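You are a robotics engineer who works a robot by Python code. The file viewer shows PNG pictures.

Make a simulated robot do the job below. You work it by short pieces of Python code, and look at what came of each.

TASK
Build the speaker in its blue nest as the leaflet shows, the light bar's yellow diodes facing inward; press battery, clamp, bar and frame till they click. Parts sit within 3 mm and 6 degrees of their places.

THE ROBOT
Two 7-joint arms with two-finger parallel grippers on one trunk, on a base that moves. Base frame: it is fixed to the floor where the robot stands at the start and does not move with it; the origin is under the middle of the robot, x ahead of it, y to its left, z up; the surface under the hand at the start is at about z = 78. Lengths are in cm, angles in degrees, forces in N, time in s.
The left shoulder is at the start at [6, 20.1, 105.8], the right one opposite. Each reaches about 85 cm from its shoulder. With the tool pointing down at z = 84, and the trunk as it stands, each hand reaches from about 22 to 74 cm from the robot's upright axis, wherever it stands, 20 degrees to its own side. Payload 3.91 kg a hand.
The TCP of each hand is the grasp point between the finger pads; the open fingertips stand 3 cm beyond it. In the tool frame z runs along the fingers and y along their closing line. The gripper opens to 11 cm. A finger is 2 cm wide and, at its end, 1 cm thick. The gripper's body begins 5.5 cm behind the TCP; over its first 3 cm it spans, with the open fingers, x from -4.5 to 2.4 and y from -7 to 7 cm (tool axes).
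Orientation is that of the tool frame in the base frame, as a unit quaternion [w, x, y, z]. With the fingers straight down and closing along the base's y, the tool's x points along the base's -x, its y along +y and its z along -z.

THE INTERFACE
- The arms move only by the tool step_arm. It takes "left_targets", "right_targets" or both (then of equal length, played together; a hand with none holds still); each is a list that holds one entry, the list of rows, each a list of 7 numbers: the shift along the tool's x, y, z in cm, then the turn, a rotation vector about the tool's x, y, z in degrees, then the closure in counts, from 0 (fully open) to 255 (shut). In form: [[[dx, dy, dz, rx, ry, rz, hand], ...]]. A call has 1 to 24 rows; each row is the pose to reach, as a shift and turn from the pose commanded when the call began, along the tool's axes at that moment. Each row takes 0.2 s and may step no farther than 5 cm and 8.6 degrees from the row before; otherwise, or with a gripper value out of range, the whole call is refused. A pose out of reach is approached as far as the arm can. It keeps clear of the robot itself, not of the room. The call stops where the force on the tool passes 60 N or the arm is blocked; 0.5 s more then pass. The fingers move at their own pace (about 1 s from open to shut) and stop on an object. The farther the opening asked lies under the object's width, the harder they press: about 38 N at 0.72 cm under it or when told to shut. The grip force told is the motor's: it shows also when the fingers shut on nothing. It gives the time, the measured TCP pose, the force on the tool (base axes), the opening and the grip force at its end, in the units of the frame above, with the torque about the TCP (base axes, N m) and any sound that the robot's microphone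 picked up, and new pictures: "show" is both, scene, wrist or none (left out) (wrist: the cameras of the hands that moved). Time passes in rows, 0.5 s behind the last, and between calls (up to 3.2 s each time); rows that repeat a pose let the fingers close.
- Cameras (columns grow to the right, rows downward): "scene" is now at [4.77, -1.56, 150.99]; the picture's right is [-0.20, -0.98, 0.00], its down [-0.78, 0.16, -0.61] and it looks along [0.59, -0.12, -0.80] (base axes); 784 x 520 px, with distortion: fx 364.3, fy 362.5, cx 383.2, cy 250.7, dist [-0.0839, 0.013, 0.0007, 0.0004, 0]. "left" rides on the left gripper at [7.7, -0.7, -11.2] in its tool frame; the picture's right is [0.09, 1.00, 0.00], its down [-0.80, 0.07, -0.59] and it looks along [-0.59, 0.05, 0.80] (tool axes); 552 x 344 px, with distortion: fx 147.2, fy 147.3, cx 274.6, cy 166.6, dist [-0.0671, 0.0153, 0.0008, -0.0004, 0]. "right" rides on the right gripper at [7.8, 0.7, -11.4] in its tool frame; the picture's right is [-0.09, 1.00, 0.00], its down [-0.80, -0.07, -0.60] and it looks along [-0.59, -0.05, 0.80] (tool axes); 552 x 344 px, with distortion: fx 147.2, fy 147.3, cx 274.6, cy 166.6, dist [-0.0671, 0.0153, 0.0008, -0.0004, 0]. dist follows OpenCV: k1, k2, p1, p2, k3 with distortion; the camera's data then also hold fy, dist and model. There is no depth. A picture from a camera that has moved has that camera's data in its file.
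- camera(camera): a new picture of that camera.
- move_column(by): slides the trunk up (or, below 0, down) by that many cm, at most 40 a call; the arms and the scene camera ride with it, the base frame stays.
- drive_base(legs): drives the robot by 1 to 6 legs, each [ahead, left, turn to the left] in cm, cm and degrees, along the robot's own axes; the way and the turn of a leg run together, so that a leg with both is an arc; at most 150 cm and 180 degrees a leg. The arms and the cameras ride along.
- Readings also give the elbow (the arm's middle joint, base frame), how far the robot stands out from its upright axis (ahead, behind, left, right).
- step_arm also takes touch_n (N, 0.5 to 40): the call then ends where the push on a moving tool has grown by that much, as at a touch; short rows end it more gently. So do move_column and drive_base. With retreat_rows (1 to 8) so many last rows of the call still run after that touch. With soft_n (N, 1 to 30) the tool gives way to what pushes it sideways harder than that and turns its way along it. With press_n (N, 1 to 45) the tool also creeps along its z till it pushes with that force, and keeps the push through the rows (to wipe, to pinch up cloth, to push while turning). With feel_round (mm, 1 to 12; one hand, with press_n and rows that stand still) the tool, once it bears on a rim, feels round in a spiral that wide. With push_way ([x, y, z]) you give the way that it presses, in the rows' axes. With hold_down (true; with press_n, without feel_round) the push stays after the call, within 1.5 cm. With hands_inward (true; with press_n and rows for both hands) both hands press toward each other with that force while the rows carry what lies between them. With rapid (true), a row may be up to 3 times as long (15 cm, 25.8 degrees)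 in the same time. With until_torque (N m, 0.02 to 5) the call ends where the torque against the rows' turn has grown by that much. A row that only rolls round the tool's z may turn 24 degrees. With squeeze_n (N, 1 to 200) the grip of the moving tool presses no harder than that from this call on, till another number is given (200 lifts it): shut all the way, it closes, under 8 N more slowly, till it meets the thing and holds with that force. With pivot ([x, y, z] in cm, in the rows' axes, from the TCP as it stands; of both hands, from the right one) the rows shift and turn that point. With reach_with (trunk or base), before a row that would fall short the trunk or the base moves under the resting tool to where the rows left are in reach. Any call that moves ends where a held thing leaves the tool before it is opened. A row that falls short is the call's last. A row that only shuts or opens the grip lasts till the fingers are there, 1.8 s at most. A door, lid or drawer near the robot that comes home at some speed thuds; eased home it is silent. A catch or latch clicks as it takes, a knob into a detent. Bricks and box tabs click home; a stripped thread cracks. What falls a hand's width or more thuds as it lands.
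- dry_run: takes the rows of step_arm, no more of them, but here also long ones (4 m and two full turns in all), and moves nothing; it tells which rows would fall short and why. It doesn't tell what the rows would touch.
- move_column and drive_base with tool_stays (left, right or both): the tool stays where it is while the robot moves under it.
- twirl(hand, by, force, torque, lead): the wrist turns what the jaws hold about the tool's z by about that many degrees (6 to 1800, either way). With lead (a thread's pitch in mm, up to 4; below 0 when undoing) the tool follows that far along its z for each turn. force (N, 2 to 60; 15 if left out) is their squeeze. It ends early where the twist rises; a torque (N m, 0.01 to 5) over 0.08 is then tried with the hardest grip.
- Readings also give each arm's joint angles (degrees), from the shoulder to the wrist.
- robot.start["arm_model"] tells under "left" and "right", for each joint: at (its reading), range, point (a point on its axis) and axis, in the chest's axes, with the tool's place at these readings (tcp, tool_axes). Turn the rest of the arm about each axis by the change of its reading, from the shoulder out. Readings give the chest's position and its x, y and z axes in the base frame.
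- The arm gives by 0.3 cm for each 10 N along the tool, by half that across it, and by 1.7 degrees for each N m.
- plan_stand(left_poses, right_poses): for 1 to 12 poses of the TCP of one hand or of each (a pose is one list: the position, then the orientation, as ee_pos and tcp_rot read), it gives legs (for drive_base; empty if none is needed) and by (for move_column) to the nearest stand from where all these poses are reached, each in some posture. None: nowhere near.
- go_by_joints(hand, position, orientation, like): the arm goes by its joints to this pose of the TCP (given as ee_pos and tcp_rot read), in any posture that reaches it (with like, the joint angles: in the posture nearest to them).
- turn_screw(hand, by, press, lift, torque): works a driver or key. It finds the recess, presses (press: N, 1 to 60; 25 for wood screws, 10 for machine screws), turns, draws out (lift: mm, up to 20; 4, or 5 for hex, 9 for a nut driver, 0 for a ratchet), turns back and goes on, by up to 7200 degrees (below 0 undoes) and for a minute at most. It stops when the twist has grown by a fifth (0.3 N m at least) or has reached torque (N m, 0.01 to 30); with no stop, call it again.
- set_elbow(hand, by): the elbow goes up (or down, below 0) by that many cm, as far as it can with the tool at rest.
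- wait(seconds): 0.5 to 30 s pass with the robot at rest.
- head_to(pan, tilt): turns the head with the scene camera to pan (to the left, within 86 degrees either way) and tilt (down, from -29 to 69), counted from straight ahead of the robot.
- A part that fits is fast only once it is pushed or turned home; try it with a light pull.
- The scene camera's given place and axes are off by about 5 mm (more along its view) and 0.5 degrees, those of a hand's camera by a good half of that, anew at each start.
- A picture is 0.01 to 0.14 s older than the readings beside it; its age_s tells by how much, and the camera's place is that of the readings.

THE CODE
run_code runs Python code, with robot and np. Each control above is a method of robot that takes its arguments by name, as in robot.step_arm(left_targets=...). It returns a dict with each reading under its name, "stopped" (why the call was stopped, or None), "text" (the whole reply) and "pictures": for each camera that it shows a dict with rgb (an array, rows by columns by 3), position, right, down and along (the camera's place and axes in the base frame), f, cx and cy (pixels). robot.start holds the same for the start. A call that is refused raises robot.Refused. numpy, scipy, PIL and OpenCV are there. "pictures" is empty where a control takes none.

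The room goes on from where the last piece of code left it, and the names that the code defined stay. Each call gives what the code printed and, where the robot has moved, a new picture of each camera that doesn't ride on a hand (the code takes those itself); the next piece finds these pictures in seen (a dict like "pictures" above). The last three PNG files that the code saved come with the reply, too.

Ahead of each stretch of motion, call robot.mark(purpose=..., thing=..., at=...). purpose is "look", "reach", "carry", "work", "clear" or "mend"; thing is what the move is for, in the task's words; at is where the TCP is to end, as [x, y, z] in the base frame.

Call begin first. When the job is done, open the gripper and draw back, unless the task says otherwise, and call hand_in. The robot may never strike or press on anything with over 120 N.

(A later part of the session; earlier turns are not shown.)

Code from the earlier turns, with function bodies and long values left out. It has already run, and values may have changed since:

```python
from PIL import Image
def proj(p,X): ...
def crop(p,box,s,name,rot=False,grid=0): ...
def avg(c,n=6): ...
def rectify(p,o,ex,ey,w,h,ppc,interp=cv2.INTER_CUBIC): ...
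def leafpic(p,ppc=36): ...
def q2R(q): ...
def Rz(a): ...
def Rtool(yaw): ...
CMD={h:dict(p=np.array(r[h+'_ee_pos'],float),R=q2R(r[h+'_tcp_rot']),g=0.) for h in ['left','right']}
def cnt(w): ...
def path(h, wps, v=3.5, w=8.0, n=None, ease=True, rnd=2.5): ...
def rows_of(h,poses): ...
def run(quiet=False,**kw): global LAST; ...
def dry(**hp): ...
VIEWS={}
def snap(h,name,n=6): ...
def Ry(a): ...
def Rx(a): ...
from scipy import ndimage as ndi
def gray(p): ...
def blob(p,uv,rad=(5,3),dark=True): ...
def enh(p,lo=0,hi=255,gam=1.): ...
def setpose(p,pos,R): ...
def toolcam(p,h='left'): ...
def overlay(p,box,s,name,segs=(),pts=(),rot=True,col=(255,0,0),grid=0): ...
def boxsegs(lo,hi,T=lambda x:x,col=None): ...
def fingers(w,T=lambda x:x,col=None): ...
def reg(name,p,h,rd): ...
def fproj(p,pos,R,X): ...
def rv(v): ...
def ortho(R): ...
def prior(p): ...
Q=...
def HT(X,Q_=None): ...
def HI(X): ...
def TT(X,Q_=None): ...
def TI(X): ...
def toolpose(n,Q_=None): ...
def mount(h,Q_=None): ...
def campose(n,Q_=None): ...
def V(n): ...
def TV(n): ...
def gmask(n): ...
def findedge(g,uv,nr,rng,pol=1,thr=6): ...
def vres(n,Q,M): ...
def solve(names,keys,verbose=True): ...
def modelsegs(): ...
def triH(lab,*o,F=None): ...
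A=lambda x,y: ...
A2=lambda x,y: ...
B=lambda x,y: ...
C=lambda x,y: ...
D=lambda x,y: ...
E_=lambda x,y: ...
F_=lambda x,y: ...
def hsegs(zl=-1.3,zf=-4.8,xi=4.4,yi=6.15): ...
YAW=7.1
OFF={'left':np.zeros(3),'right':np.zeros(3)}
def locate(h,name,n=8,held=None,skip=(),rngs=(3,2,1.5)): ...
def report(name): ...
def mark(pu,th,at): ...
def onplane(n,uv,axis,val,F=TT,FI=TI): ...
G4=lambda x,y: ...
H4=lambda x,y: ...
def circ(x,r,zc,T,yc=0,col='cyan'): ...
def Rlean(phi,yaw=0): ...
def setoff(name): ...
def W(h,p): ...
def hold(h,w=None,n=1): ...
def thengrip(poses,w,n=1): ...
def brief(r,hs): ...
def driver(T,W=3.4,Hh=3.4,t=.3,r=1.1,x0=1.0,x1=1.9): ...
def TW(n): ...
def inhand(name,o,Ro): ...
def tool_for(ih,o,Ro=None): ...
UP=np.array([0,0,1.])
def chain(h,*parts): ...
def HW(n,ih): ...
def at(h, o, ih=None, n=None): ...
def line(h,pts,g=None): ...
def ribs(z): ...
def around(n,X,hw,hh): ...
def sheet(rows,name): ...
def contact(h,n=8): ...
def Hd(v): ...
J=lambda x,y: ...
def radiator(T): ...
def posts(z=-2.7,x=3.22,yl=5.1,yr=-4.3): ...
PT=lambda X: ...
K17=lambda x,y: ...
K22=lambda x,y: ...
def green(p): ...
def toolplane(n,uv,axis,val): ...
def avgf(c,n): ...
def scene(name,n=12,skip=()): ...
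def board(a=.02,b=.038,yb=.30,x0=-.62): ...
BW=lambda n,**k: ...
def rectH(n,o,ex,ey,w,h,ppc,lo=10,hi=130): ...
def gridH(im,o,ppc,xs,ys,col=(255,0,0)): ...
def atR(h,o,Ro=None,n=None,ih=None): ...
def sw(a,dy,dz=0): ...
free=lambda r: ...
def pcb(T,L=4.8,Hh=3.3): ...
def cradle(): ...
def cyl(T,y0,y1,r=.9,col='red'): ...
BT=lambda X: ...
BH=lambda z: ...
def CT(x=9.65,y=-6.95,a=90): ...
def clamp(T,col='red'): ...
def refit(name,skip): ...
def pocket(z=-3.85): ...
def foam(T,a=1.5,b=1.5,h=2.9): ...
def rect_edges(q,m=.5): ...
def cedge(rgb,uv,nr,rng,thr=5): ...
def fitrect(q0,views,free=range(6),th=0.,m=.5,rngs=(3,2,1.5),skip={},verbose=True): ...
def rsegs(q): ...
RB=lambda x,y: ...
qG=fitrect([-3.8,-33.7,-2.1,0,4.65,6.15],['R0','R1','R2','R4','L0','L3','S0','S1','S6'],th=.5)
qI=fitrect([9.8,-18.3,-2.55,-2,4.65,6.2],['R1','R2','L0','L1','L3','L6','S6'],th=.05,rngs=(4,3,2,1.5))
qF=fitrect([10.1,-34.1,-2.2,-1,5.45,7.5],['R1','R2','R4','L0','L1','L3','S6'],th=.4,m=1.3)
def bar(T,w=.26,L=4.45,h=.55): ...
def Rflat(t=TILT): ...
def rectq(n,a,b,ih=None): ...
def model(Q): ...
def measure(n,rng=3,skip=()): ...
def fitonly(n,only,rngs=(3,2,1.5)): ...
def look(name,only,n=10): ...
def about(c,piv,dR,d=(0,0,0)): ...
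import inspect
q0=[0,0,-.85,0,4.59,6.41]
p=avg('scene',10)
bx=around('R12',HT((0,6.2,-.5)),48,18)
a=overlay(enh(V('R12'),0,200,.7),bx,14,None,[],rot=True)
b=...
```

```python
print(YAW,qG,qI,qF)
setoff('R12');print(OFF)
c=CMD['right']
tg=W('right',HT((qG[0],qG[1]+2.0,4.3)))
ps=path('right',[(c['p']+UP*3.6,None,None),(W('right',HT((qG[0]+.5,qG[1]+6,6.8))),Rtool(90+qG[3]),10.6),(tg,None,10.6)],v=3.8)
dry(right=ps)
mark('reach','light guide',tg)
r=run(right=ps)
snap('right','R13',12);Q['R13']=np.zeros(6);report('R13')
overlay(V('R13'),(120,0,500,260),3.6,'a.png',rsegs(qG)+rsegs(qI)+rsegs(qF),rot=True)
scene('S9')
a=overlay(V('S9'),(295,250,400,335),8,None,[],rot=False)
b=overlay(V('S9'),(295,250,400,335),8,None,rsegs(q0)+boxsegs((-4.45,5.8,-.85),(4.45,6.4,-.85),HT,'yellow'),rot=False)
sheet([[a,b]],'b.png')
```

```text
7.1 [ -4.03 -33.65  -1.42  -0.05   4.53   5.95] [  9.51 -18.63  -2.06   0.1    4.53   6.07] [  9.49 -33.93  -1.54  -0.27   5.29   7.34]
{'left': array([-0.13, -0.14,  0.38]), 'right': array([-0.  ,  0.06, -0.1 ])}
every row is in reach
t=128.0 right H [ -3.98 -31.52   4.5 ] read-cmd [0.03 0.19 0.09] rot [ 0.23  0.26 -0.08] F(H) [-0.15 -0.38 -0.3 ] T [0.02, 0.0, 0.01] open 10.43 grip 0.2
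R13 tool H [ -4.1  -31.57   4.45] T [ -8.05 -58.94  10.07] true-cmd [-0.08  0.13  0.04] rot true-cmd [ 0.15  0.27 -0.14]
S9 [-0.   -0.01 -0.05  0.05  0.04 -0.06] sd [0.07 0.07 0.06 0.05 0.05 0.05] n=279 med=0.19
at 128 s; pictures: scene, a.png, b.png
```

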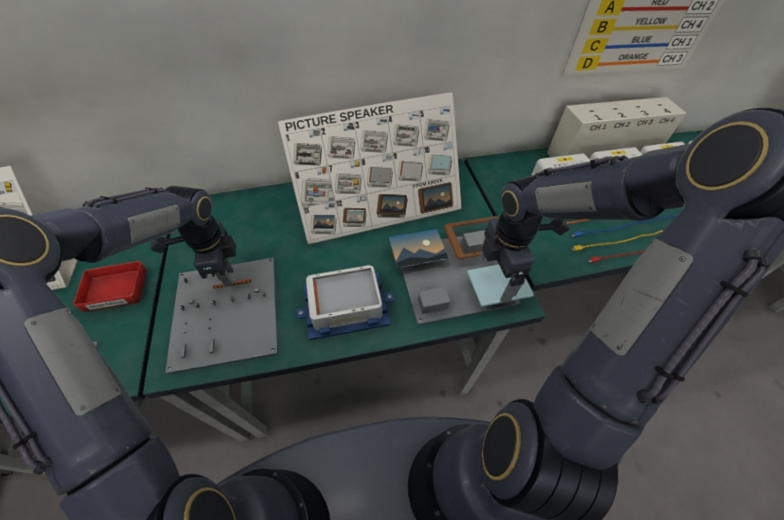

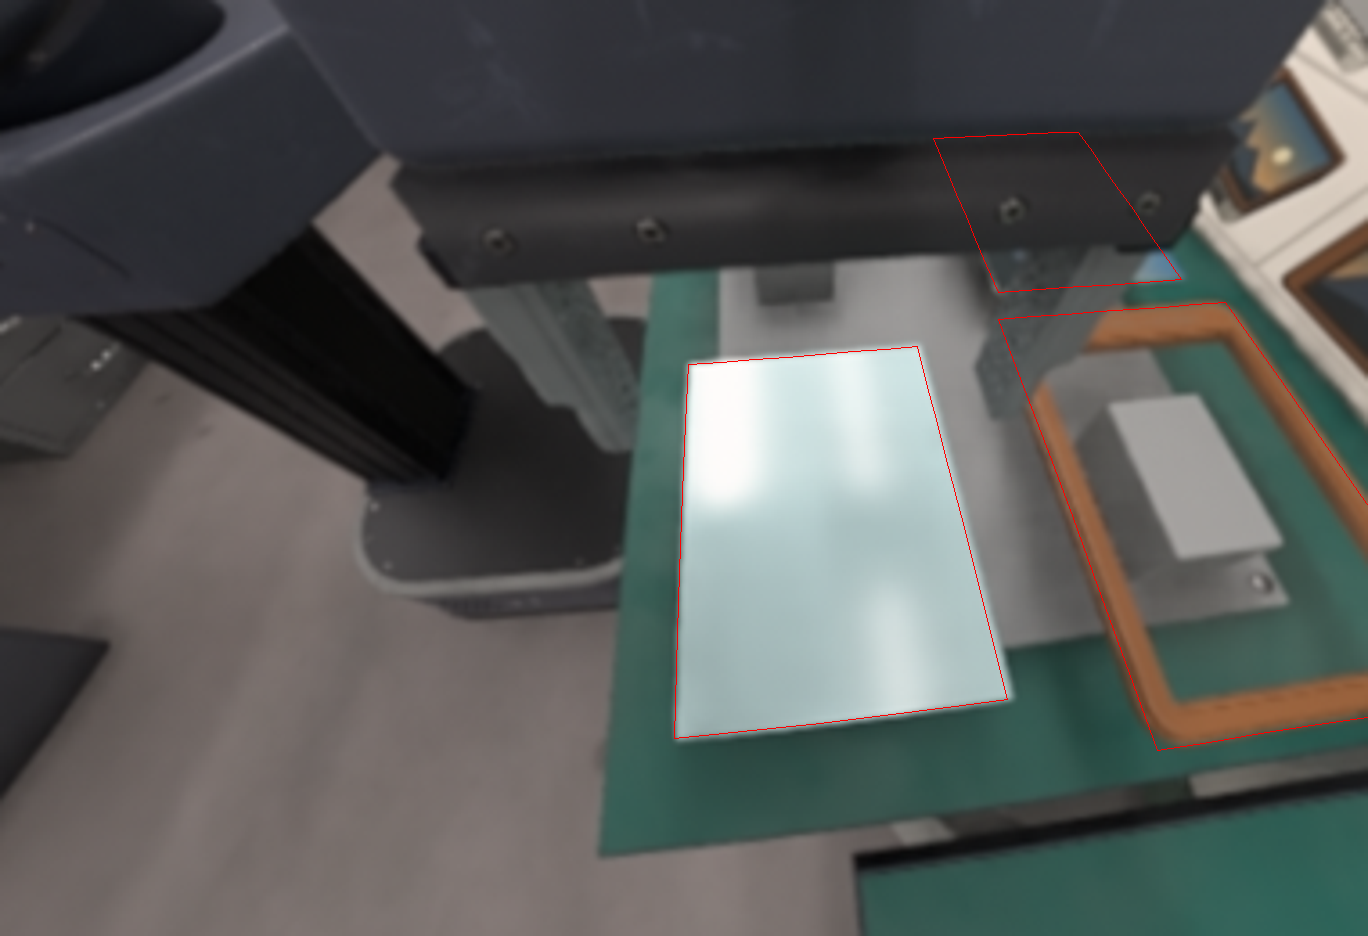

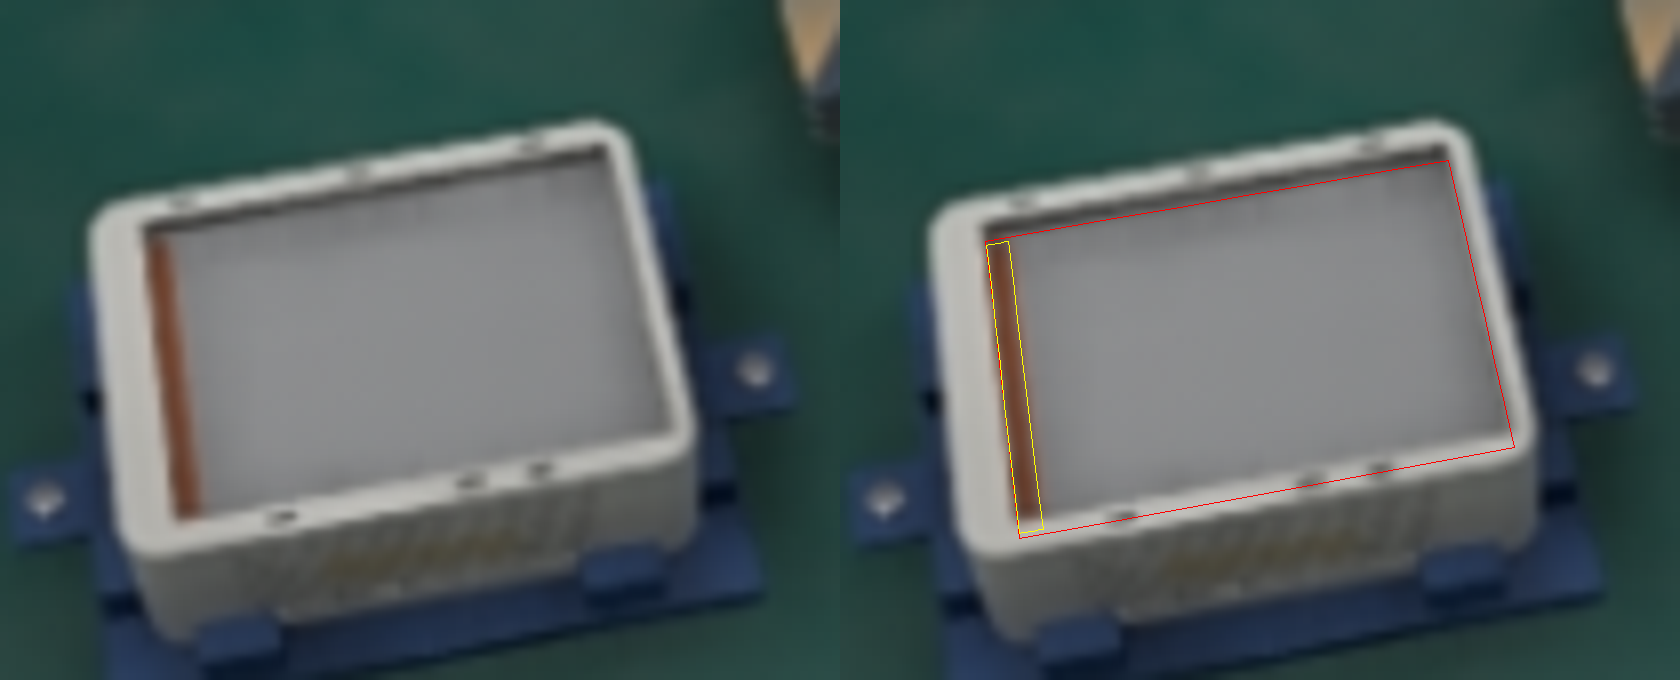

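```python
def sample(n,X):
    p=V(n);uv=proj(p,X.reshape(-1,3));return np.stack([ndi.map_coordinates(p['rgb'][...,k].astype(float),[uv[:,1],uv[:,0]],order=3,mode='nearest') for k in range(3)],-1).reshape(X.shape)
def orthoim(n,F,xs,ys,z):
    X=np.stack(np.meshgrid(xs,ys,indexing='ij')+[np.full((len(xs),len(ys)),z)] if isinstance(np.meshgrid(xs,ys),list) else list(np.meshgrid(xs,ys,indexing='ij'))+[np.full((len(xs),len(ys)),z)],-1)
    return sample(n,F(X.reshape(-1,3)).reshape(X.shape))
def halfw(t,s):
    s=s-np.median(np.r_[s[:6],s[-6:]]);m=np.percentile(s[s>.5*s.max()],60)/2;i=np.where(s>m)[0];a,b=i[0],i[-1]
    return np.interp(m,[s[a-1],s[a]],[t[a-1],t[a]]),np.interp(m,[s[min(b+1,len(s)-1)],s[b]],[t[min(b+1,len(s)-1)],t[b]])
xs=np.arange(5.4,7.4,.02);ys=np.arange(-7.5,4,.02)
for n in ['L48','S9']:
  for z in (.45,.6):
    I=orthoim(n,TT,xs,ys,z);s=I[...,0]-I[...,1]
    print(n,z,'ends',np.round(halfw(ys,s[(xs>6.35)&(xs<6.6)].mean(0)),2),[ (y,np.round(halfw(xs,s[:,(ys>y-.5)&(ys<y+.5)].mean(1)),2).tolist()) for y in (-5.4,-3.5,-1.8,0,1.8)])
I=orthoim('L48',TT,xs,ys,.55)
Image.fromarray(np.clip(I[::-1,::-1]*1.5,0,255).astype(np.uint8)).resize((len(ys)*2,len(xs)*2)).save('a.png')
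s=(I[...,1]-I[...,2])[(xs>6.0)&(xs<6.2)].mean(0)
from scipy.signal import find_peaks
print(ys[find_peaks(s,prominence=5)[0]])
print(np.round(halfw(xs,(I[...,0]-I[...,2])[:,find_peaks(s,prominence=5)[0]].mean(1)),2))
```

```text
L48 0.45 ends [-6.32  2.6 ] [(-5.4, [6.14, 6.78]), (-3.5, [6.14, 6.76]), (-1.8, [6.12, 6.74]), (0, [6.12, 6.72]), (1.8, [6.11, 6.69])]
L48 0.6 ends [-6.21  2.63] [(-5.4, [6.14, 6.78]), (-3.5, [6.13, 6.76]), (-1.8, [6.12, 6.73]), (0, [6.12, 6.71]), (1.8, [6.11, 6.69])]
S9 0.45 ends [-6.18  2.68] [(-5.4, [6.02, 7.05]), (-3.5, [6.05, 7.05]), (-1.8, [5.93, 7.0]), (0, [5.79, 6.84]), (1.8, [5.94, 6.96])]
S9 0.6 ends [-6.19  2.62] [(-5.4, [5.91, 6.95]), (-3.5, [5.94, 6.95]), (-1.8, [5.77, 6.89]), (0, [5.7, 6.76]), (1.8, [5.84, 6.85])]
[-5.68 -4.66 -3.76 -2.74 -1.82 -0.9   0.12  1.08  1.98]
[6.05 6.72]
at 128 s; pictures: a.png
```

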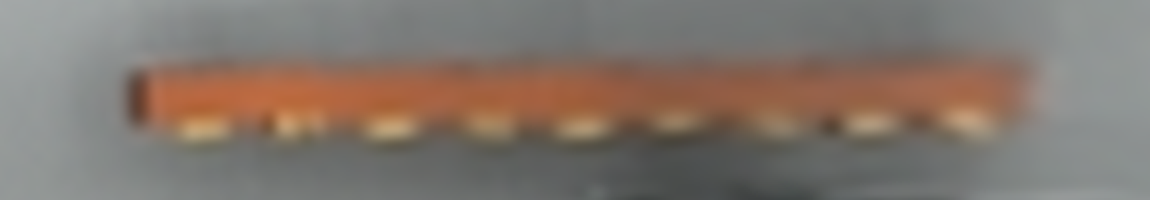

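```python
setoff('L48')
tg=W('left',TT((6.44,-1.82,3.45)))
ps=path('left',[(W('left',TT((6.45,-1.82,4.6))),Rtool(-90+.4),1.9),(tg,None,1.7)],v=1.0,rnd=.5)
mark('reach','light bar',tg)
r=run(left=ps,touch_n=4)
if not r['stopped']:
    r=run(left=hold('left',0,1),squeeze_n=14)
locate('left','L49',16)
bx=around('L49',TT((6.42,-1.0,.5)),45,65)
a=overlay(enh(V('L49'),0,170),bx,7,None,[],rot=True)
b=overlay(enh(V('L49'),0,170),bx,7,None,bar(CT(6.43,-1.82,.4),.28,4.38,.55)+fingers(r['left_opening'] if 'left_opening' in r else .6,TW('L49'),'cyan'),rot=True)
sheet([[a,b]],'a.png');print([k for k in r])
```

```text
t=129.6 left H [10.43 25.53 -2.28] read-cmd [-0.1  -0.12  0.26] rot [ 0.23  0.26 -0.04] F(H) [-0.32 -0.16 -0.1 ] T [0.0, -0.03, -0.01] open 1.62 grip 0.0
t=131.1 left H [10.43 25.55 -2.15] read-cmd [-0.1  -0.1   0.39] rot [ 0.17 -0.15 -0.12] F(H) [0.89 0.69 2.3 ] T [-0.02, 0.0, -0.03] open 0.51 grip 15.9
  !! None ['left_mean force: [0.13, -0.05, 1.0]', 'right_mean force: [-0.21, 0.14, 0.08]']
L49 [-0.08 -0.01  0.02  0.02  0.04  0.05] sd [0.03 0.09 0.03 0.1  0.11 0.09] n=38 med=0.09
L49 tool H [10.39 25.52 -2.15] T [ 6.42 -1.84  3.47] true-cmd [-0.14 -0.13  0.39] rot true-cmd [ 0.17 -0.09  0.02]
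['stopped', 'text', 'time', 'left_ee_pos', 'left_tcp_rot', 'left_wrist_force', 'left_mean force', 'left_wrist_torque', 'left_opening', 'left_grasp_force', 'left_joint angles', 'left_elbow', 'right_ee_pos', 'right_tcp_rot', 'right_wrist_force', 'right_mean force', 'right_wrist_torque', 'right_opening', 'right_grasp_force', 'right_joint angles', 'right_elbow', "left joints allow a turn about the tool's z of", 'trunk travel left (down, up)', 'robot x, y, heading', 'stands out', 'chest position', 'chest axes', 'head pan, tilt', 'pictures']
at 131 s; pictures: scene, a.png
```

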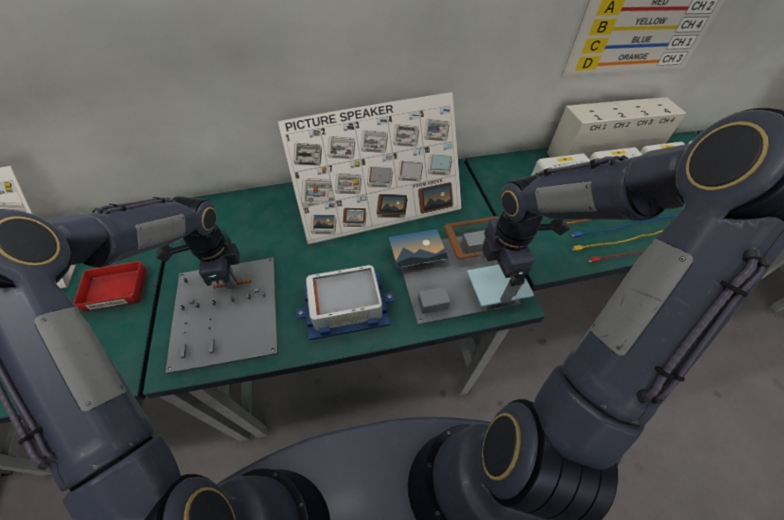

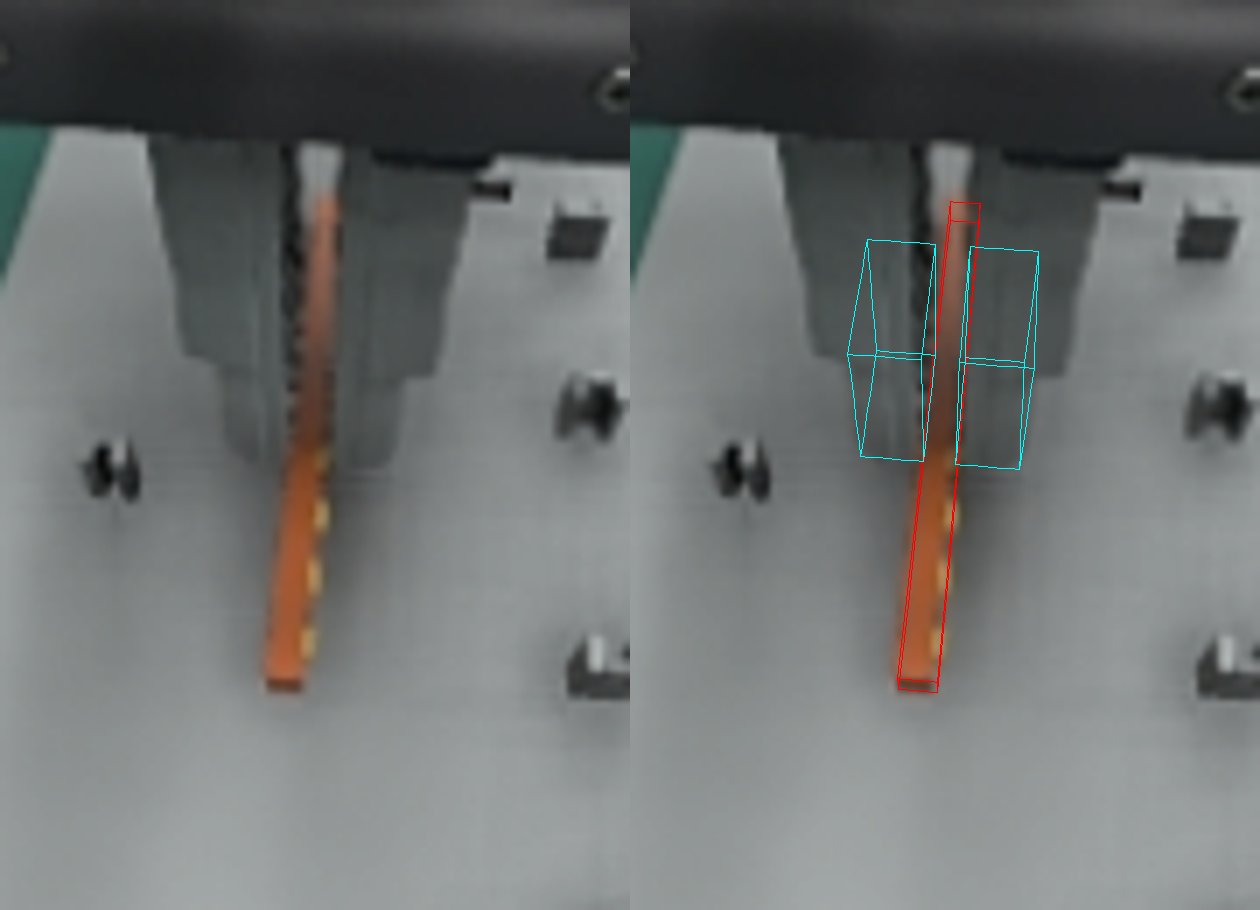

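```python
setoff('L49')
I=orthoim('L49',TT,xs,ys,.55);s=I[...,0]-I[...,1]
print('ends',np.round(halfw(ys,s[(xs>6.45)&(xs<6.6)].mean(0)),2),[ (y,np.round(halfw(xs,s[:,(ys>y-.4)&(ys<y+.4)].mean(1)),2).tolist()) for y in (-.3,1,2)])
s=(I[...,1]-I[...,2])[(xs>6.0)&(xs<6.2)].mean(0);print(ys[find_peaks(s,prominence=5)[0]])
# part frame: x along the bar (as seated), diodes toward -y
IH=inhand('L49',TT((6.44,-1.82,0)),Rz(Q['T'][3]-90+.3));IHb=IH;print(IH)
def barH(T): return boxsegs((-4.38,-.275,0),(4.38,.275,.55),T,'red')
tp=atR('left',(0,6.05,.75),None,'L49')
c=CMD['left']
ps=path('left',[(c['p']+UP*3,None,None),(tp[0]+Hd((2.5,6,1.4)),Rz(-20)@tp[1],None),(tp[0]+UP*1.0,tp[1],None),(tp[0],None,None)],v=3.3)
dry(left=ps)
mark('carry','light bar',tp[0]-UP*.9)
r=run(left=ps)
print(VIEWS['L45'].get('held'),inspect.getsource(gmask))
locate('left','L50',16,skip=('t',))
bx=around('L50',HT((-1,5,0)),60,70)
a=overlay(V('L50'),bx,7,None,[],rot=True)
b=overlay(V('L50'),bx,7,None,barH(HW('L50',IH))+boxsegs((-4.68,-6.48,0),(4.68,6.48,0),HT,'cyan'),rot=True)
sheet([[a,b]],'a.png');print(rectq('L50',4.38,.275))
```

```text
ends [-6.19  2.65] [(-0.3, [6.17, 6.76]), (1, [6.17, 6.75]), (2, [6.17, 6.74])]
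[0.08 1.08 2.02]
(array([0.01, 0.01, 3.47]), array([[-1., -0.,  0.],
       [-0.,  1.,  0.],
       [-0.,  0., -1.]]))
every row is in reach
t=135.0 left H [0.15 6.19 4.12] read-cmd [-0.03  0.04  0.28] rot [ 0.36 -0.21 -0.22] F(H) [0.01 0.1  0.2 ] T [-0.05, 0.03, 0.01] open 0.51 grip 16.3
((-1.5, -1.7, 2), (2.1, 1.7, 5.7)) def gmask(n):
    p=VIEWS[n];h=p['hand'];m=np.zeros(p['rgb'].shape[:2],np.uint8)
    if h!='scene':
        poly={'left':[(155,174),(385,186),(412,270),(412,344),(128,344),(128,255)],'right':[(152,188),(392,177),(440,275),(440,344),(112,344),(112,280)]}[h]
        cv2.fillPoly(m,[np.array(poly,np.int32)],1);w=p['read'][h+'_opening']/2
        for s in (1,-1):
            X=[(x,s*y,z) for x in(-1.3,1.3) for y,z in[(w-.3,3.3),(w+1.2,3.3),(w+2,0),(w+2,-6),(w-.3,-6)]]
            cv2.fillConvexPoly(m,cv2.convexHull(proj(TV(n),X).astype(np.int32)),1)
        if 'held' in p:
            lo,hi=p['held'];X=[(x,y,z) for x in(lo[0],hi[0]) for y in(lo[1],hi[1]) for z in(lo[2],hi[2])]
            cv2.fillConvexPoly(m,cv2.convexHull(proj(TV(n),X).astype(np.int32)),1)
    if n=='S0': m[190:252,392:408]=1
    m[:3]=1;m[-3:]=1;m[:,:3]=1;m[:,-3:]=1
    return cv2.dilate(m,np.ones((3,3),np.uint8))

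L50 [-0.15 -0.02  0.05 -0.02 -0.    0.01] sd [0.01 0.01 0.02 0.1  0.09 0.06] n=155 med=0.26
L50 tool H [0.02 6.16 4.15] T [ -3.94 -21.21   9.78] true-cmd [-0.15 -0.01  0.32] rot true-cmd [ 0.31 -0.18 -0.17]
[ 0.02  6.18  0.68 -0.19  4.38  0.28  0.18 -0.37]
at 135 s; pictures: scene, a.png
```

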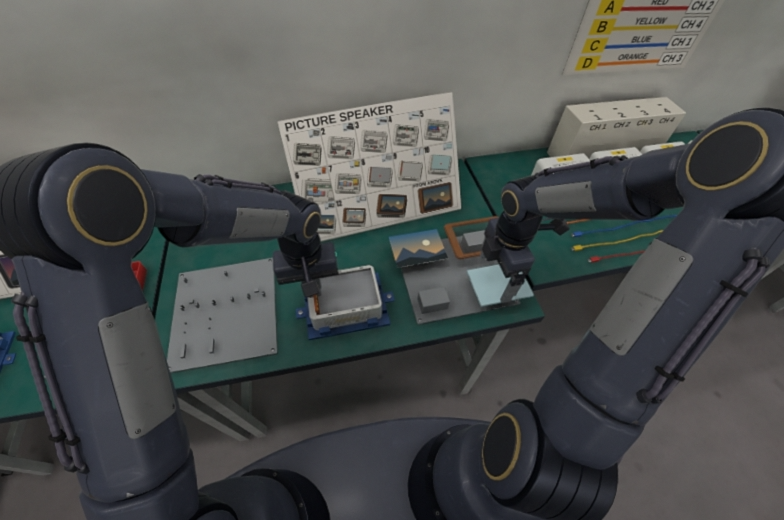

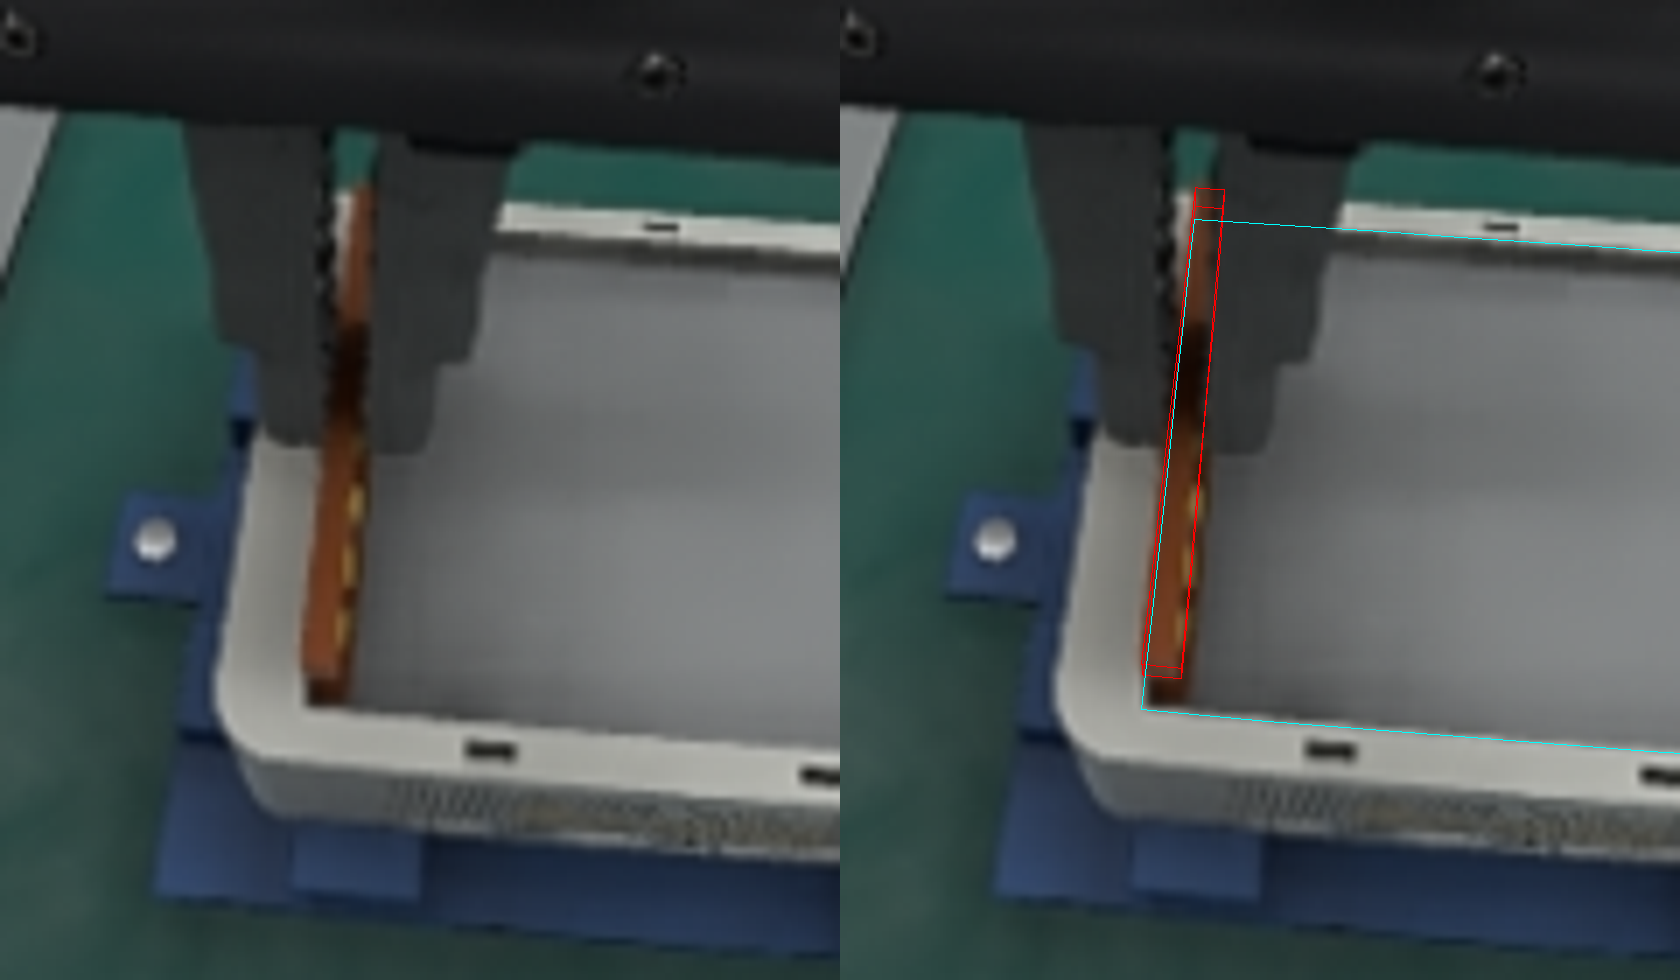

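```python
c=CMD['left']
pts=[c['p']+Hd((0,-.05,-.3)),c['p']+Hd((0,-.05,-.6)),c['p']+Hd((0,-.05,-.8)),c['p']+Hd((0,-.05,-.9))]
r=run(left=line('left',pts),touch_n=3)
locate('left','L51',16,skip=('t',),held=((-4.6,-.5,2.8),(4.6,.5,3.6)))
bx=around('L51',HT((-1,5,0)),50,70)
a=overlay(V('L51'),bx,7,None,[],rot=True)
b=overlay(V('L51'),bx,7,None,barH(HW('L51',IH))+boxsegs((-4.68,-6.48,0),(4.68,6.48,0),HT,'cyan'),rot=True)
sheet([[a,b]],'a.png');print(rectq('L51',4.38,.275))
```

```text
t=136.1 left H [0.02 5.98 3.23] read-cmd [-0.13 -0.14  0.29] rot [ 0.36 -0.32 -0.22] F(H) [0.71 0.01 0.1 ] T [0.0, 0.04, 0.0] open 0.51 grip 16.4
L51 [-0.11  0.08  0.03 -0.01  0.02 -0.  ] sd [0.01 0.01 0.02 0.11 0.1  0.06] n=124 med=0.26
L51 tool H [-0.09  6.04  3.22] T [ -4.05 -21.33   8.84] true-cmd [-0.25 -0.09  0.29] rot true-cmd [ 0.32 -0.26 -0.15]
[-0.08  6.07 -0.25 -0.17  4.38  0.28  0.18 -0.46]
at 136 s; pictures: scene, a.png
```

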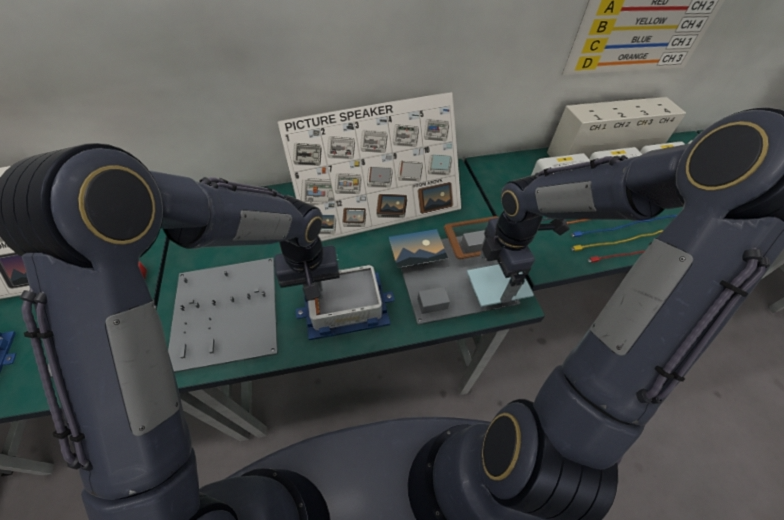

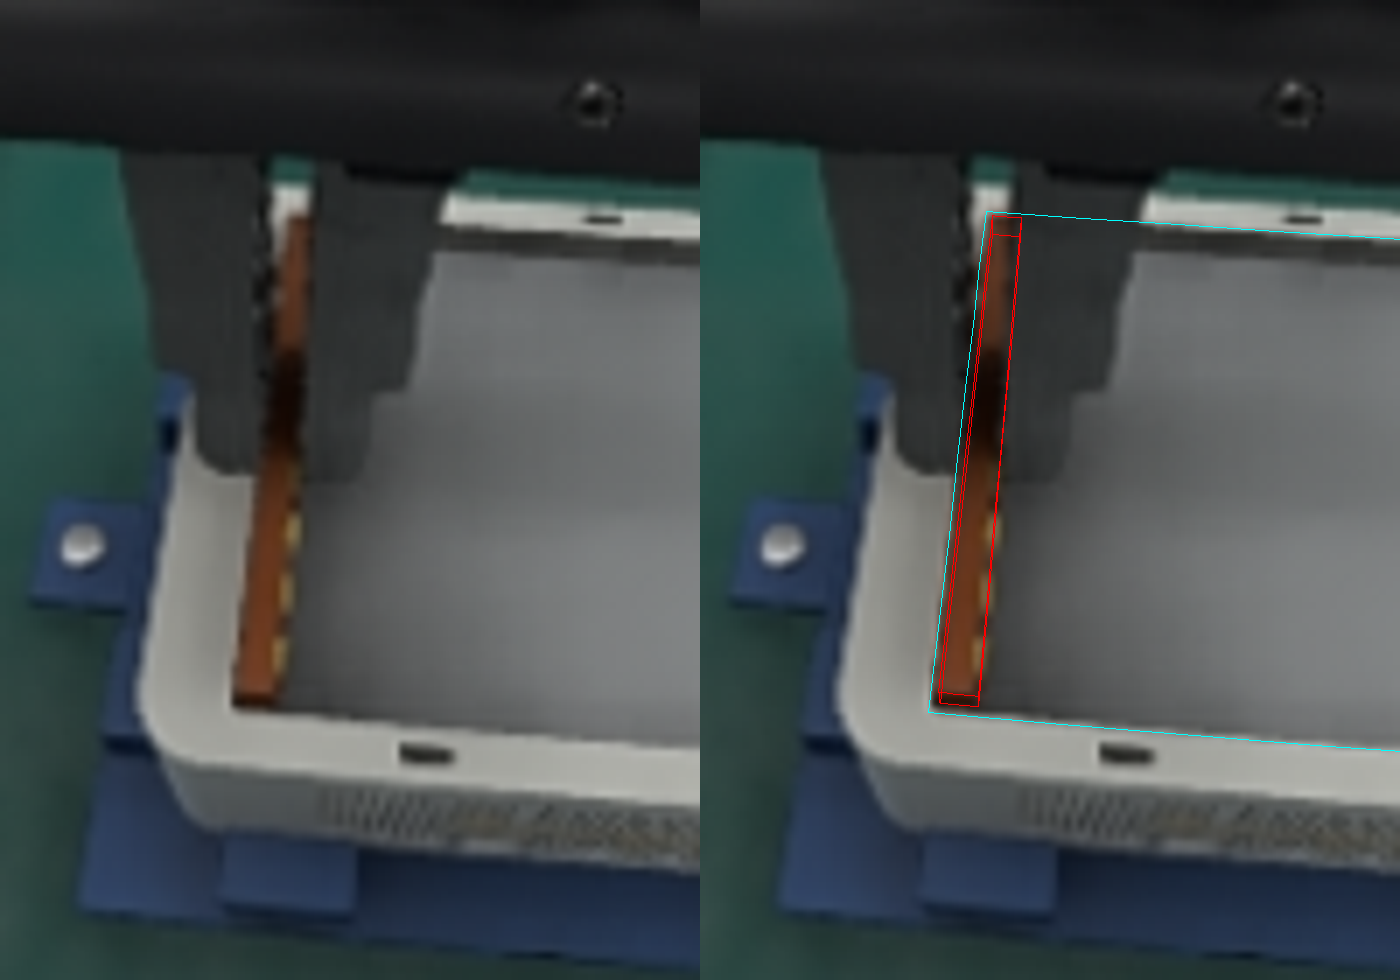

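```python
r=run(left=hold('left',1.3,1))
locate('left','L52',16,skip=('t',))
def seatedbar(x=0,y=6.1,z=-.83): return barH(lambda X:HT(np.asarray(X)+[x,y,z]))
bx=around('L52',HT((-1,5,0)),50,70)
a=overlay(enh(V('L52'),0,190,.8),bx,7,None,[],rot=True)
b=overlay(enh(V('L52'),0,190,.8),bx,7,None,seatedbar(-.08,6.08)+boxsegs((-4.68,-6.48,0),(4.68,6.48,0),HT,'cyan')+fingers(r['left_opening'],TW('L52'),'yellow'),rot=True)
sheet([[a,b]],'a.png')
```

```text
t=137.4 left H [0.07 6.02 3.22] read-cmd [-0.09 -0.09  0.28] rot [ 0.11  0.01 -0.1 ] F(H) [-0.46  0.36  0.8 ] T [0.0, -0.03, -0.01] open 1.27 grip 0.2
  !! None ['left_mean force: [-0.15, 0.28, 0.82]', 'right_mean force: [-0.02, -0.02, 0.08]']
L52 [-0.1   0.11  0.01  0.   -0.03  0.01] sd [0.01 0.01 0.02 0.1  0.09 0.06] n=139 med=0.28
L52 tool H [-0.02  6.15  3.22] T [ -3.99 -21.22   8.84] true-cmd [-0.2   0.02  0.29] rot true-cmd [ 0.04  0.07 -0.13]
at 137 s; pictures: scene, a.png
```

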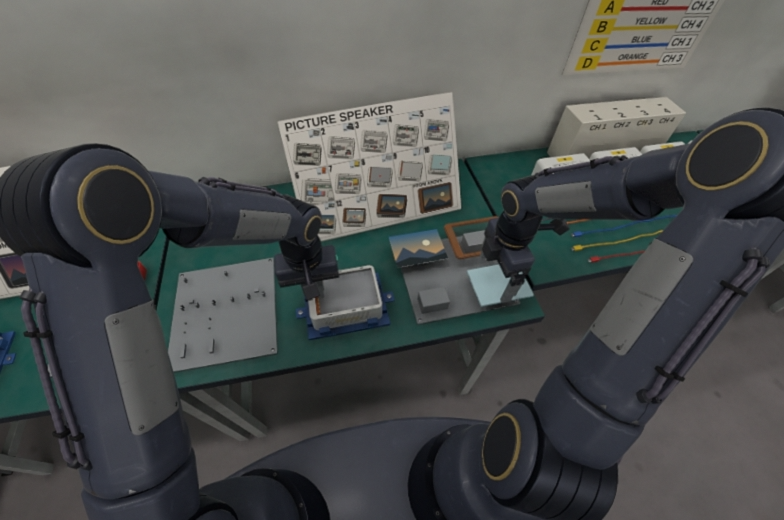

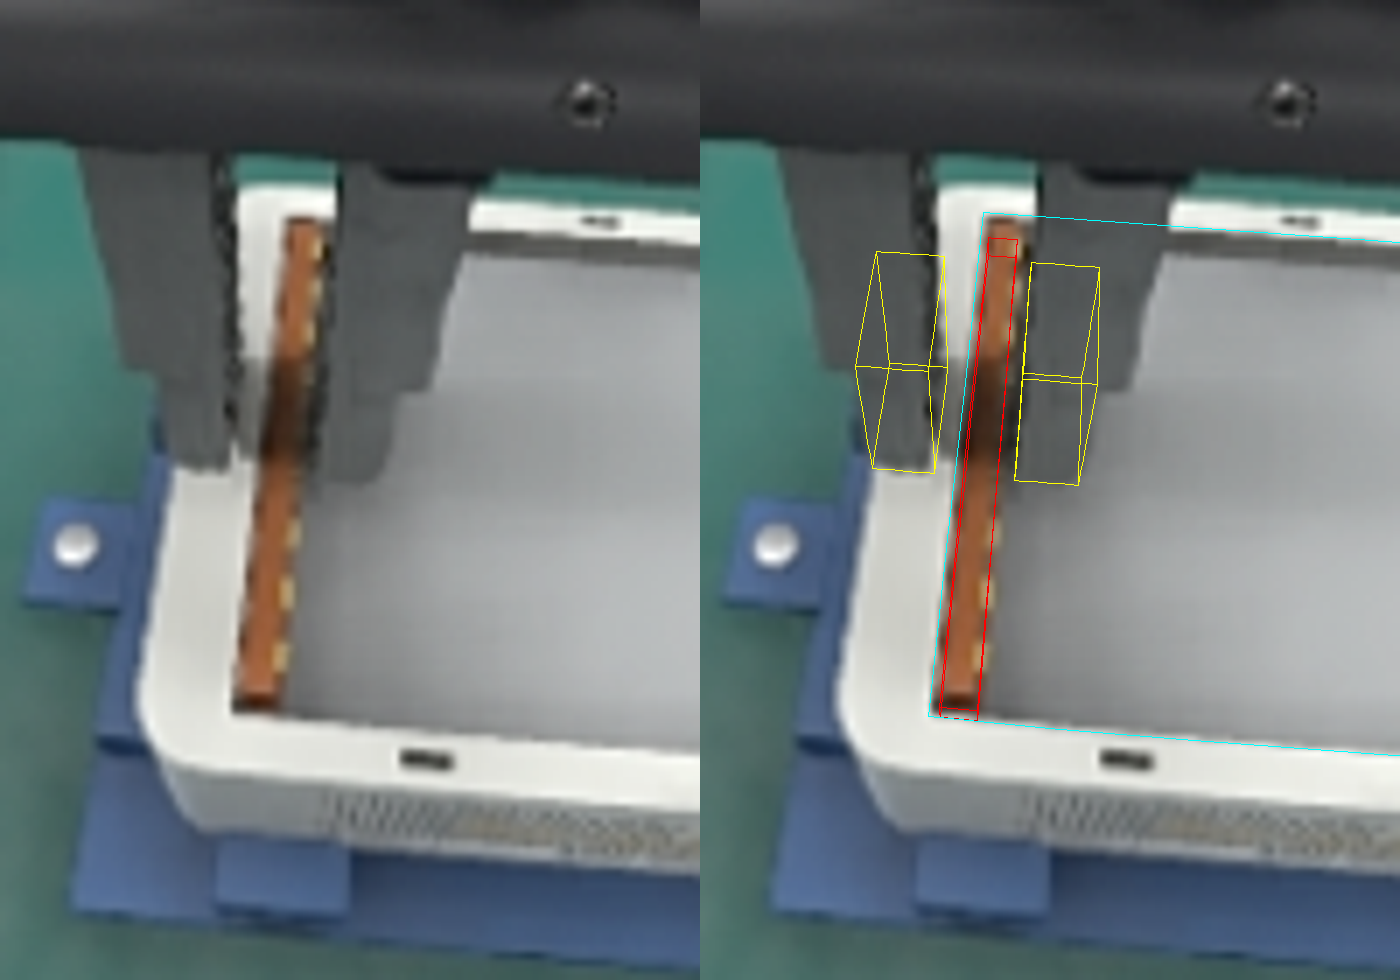

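```python
scene('S10',16)
locate('left','L53',16,skip=('t',),held=((-4.6,-.5,2.8),(4.6,.5,3.6)))
xh=np.arange(-5.6,5.6,.02);yh=np.arange(5.0,7.2,.02)
ims=[]
for n in ['L50','L51','L52','L53']:
    I=orthoim(n,HT,xh,yh,0)
    ims.append([Image.fromarray(np.clip(I.transpose(1,0,2)[::-1]*1.6,0,255).astype(np.uint8)).resize((len(xh)*2,len(yh)*2))])
    s=(I[...,1]-I[...,2])[:,(yh>5.68)&(yh<5.9)].mean(1);print(n,xh[find_peaks(s,prominence=3)[0]])
sheet(ims,'a.png')
bx=(300,285,340,325)
a=overlay(enh(V('S9'),0,220,.8),bx,14,None,[],rot=False)
b=overlay(enh(V('S10'),0,220,.8),bx,14,None,[],rot=False)
c_=overlay(enh(V('S10'),0,220,.8),bx,14,None,seatedbar(-.08,6.08)+[(s_[0],'yellow') for s_ in seatedbar(-.08,6.08,-.25)],rot=False)
sheet([[a,b,c_]],'b.png')
```

```text
S10 [-0.    0.07 -0.1   0.03  0.01 -0.04] sd [0.07 0.07 0.06 0.05 0.05 0.05] n=237 med=0.23
L53 [-0.1   0.12  0.02 -0.   -0.01  0.  ] sd [0.01 0.01 0.02 0.1  0.09 0.06] n=125 med=0.26
L53 tool H [-0.02  6.16  3.23] T [ -3.99 -21.21   8.85] true-cmd [-0.2   0.04  0.3 ] rot true-cmd [ 0.04  0.09 -0.14]
L50 [-3.3  -2.5  -1.34]
L51 [-3.74 -2.88 -1.86 -0.94]
L52 [-3.76 -2.82 -1.86  1.9   2.88  3.82]
L53 [-3.78 -2.84 -1.86  1.9   2.88  3.84]
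at 137 s; pictures: a.png, b.png
```

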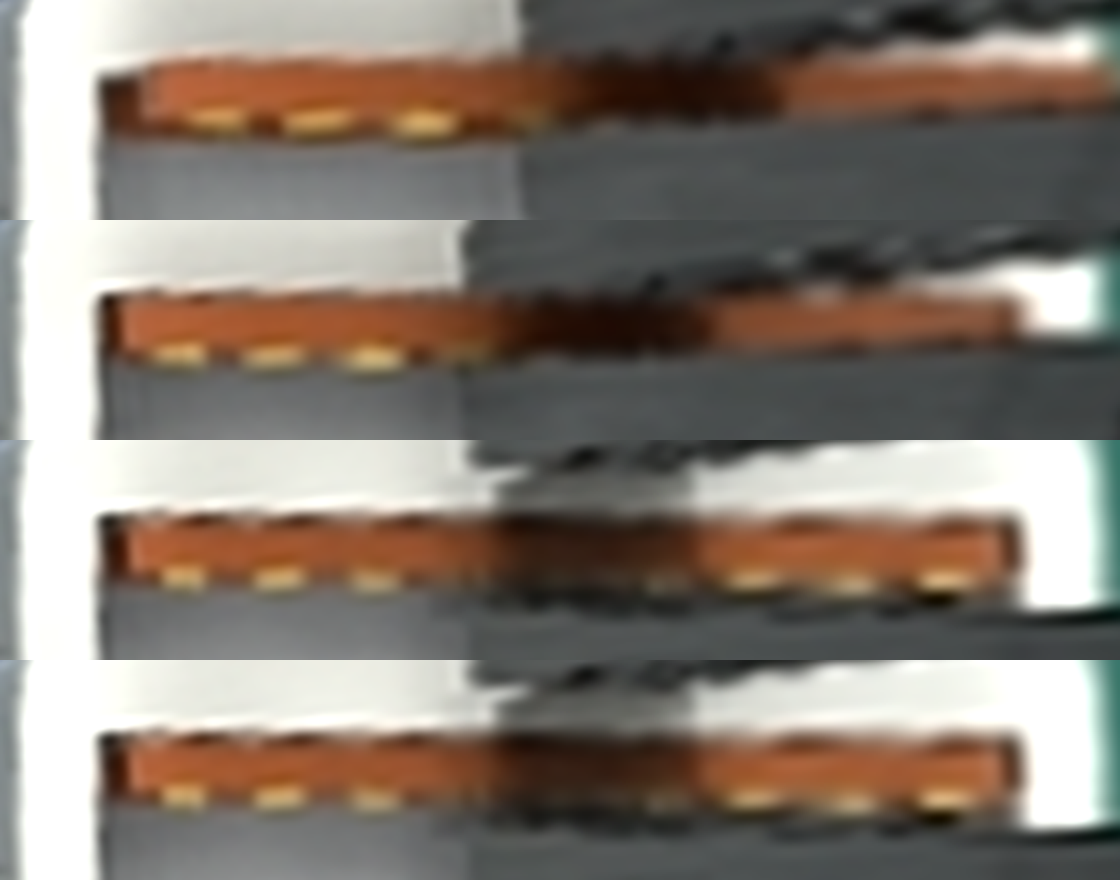

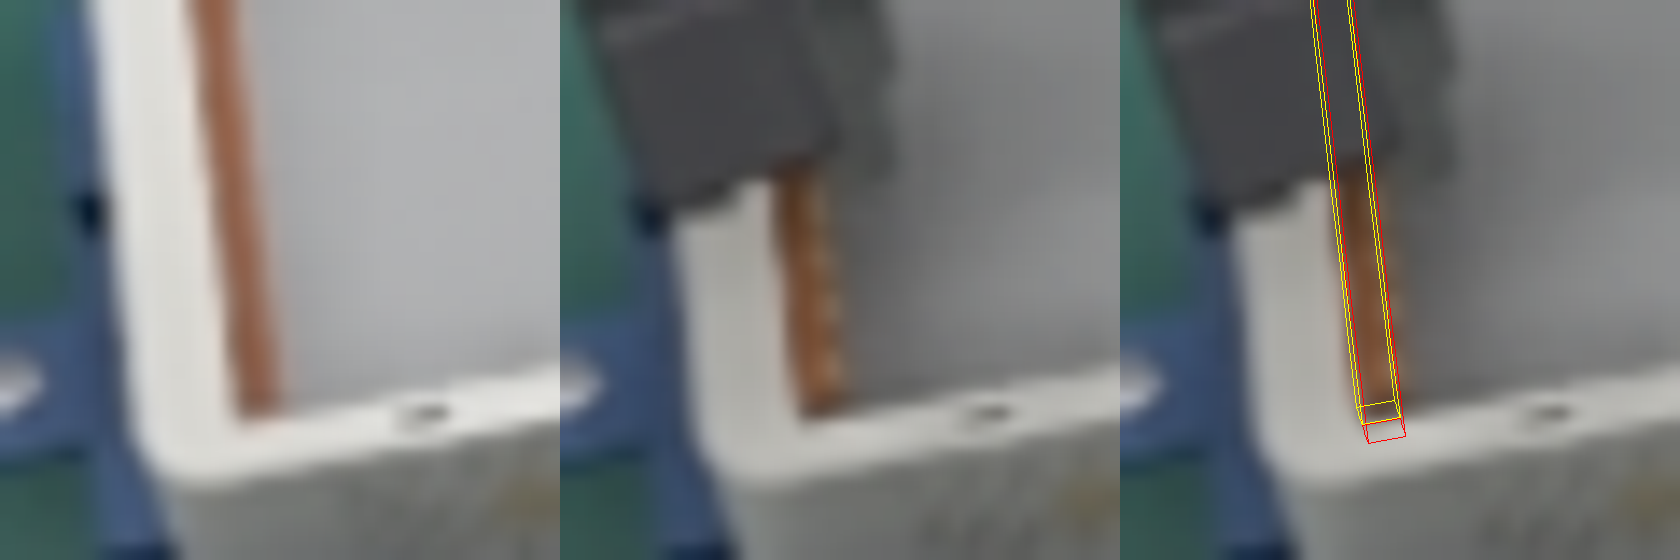

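```python
c=CMD['left'];setoff('L53')
p1=W('left',HT((0.05,4.76,3.42)))
mark('work','light bar',p1-UP*.6)
r=run(left=line('left',[c['p']+Hd((0,-.3,.25)),p1+Hd((0,.2,.1)),p1]))
t,R=locate('left','L54',10,skip=('t',),held=((-4.6,.9,2.8),(4.6,1.9,3.6)))
yo=HI(t)[1]+r['left_opening']/2+1;print('outer face',yo)
dy=float(np.clip(6.3-yo,-.15,.15)) if abs(6.3-yo)>.08 else 0
r=run(left=line('left',[p1+Hd((0,dy*.6,-z)) for z in np.arange(.2,1.65,.16)]),touch_n=20)
locate('left','L55',16,skip=('t',),held=((-4.6,.9,2.8),(4.6,1.9,3.6)))
ims=[]
for n in ['L53','L54','L55']:
    I=orthoim(n,HT,xh,yh,0)
    ims.append([Image.fromarray(np.clip(I.transpose(1,0,2)[::-1]*1.6,0,255).astype(np.uint8)).resize((len(xh)*2,len(yh)*2))])
sheet(ims,'b.png')
bx=around('L55',HT((-1,5,0)),50,70)
overlay(enh(V('L55'),0,190,.8),bx,7,'a.png',[],rot=True)
```

```text
t=138.5 left H [0.29 4.77 3.41] read-cmd [0.03 0.08 0.28] rot [ 0.11  0.12 -0.1 ] F(H) [ 0.12 -0.62 -0.7 ] T [0.0, -0.01, -0.01] open 1.27 grip 0.1
L54 [-0.17  0.02  0.07 -0.02  0.   -0.02] sd [0.01 0.01 0.02 0.11 0.1  0.06] n=126 med=0.25
L54 tool H [0.06 4.84 3.38] T [ -3.9  -22.53   9.01] true-cmd [-0.2   0.12  0.26] rot true-cmd [ 0.07  0.15 -0.14]
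outer face 6.478220603041574
t=140.6 left H [0.23 4.56 3.07] read-cmd [-0.01 -0.05  1.58] rot [ 0.68  0.16 -0.1 ] F(H) [0.52 0.94 2.2 ] T [0.05, -0.04, 0.0] open 1.28 grip 0.3
  !! stopped in row 8 (left hand): the force on the tool changed by as much as was asked; the commanded pose now lies on the row's line, as far along as the tool got ['heard: snap', "stopped in row 8 (left hand): the force on the tool changed by as much as was asked; the commanded pose now lies on the row's line, as far along as the tool got"]
L55 [-0.16  0.03  0.02 -0.    0.04  0.03] sd [0.01 0.01 0.02 0.11 0.1  0.06] n=125 med=0.22
L55 tool H [0.12 4.66 3.14] T [ -3.85 -22.71   8.76] true-cmd [-0.12  0.09  0.07] rot true-cmd [ 0.62  0.19 -0.06]
at 141 s; pictures: scene, b.png, a.png
```

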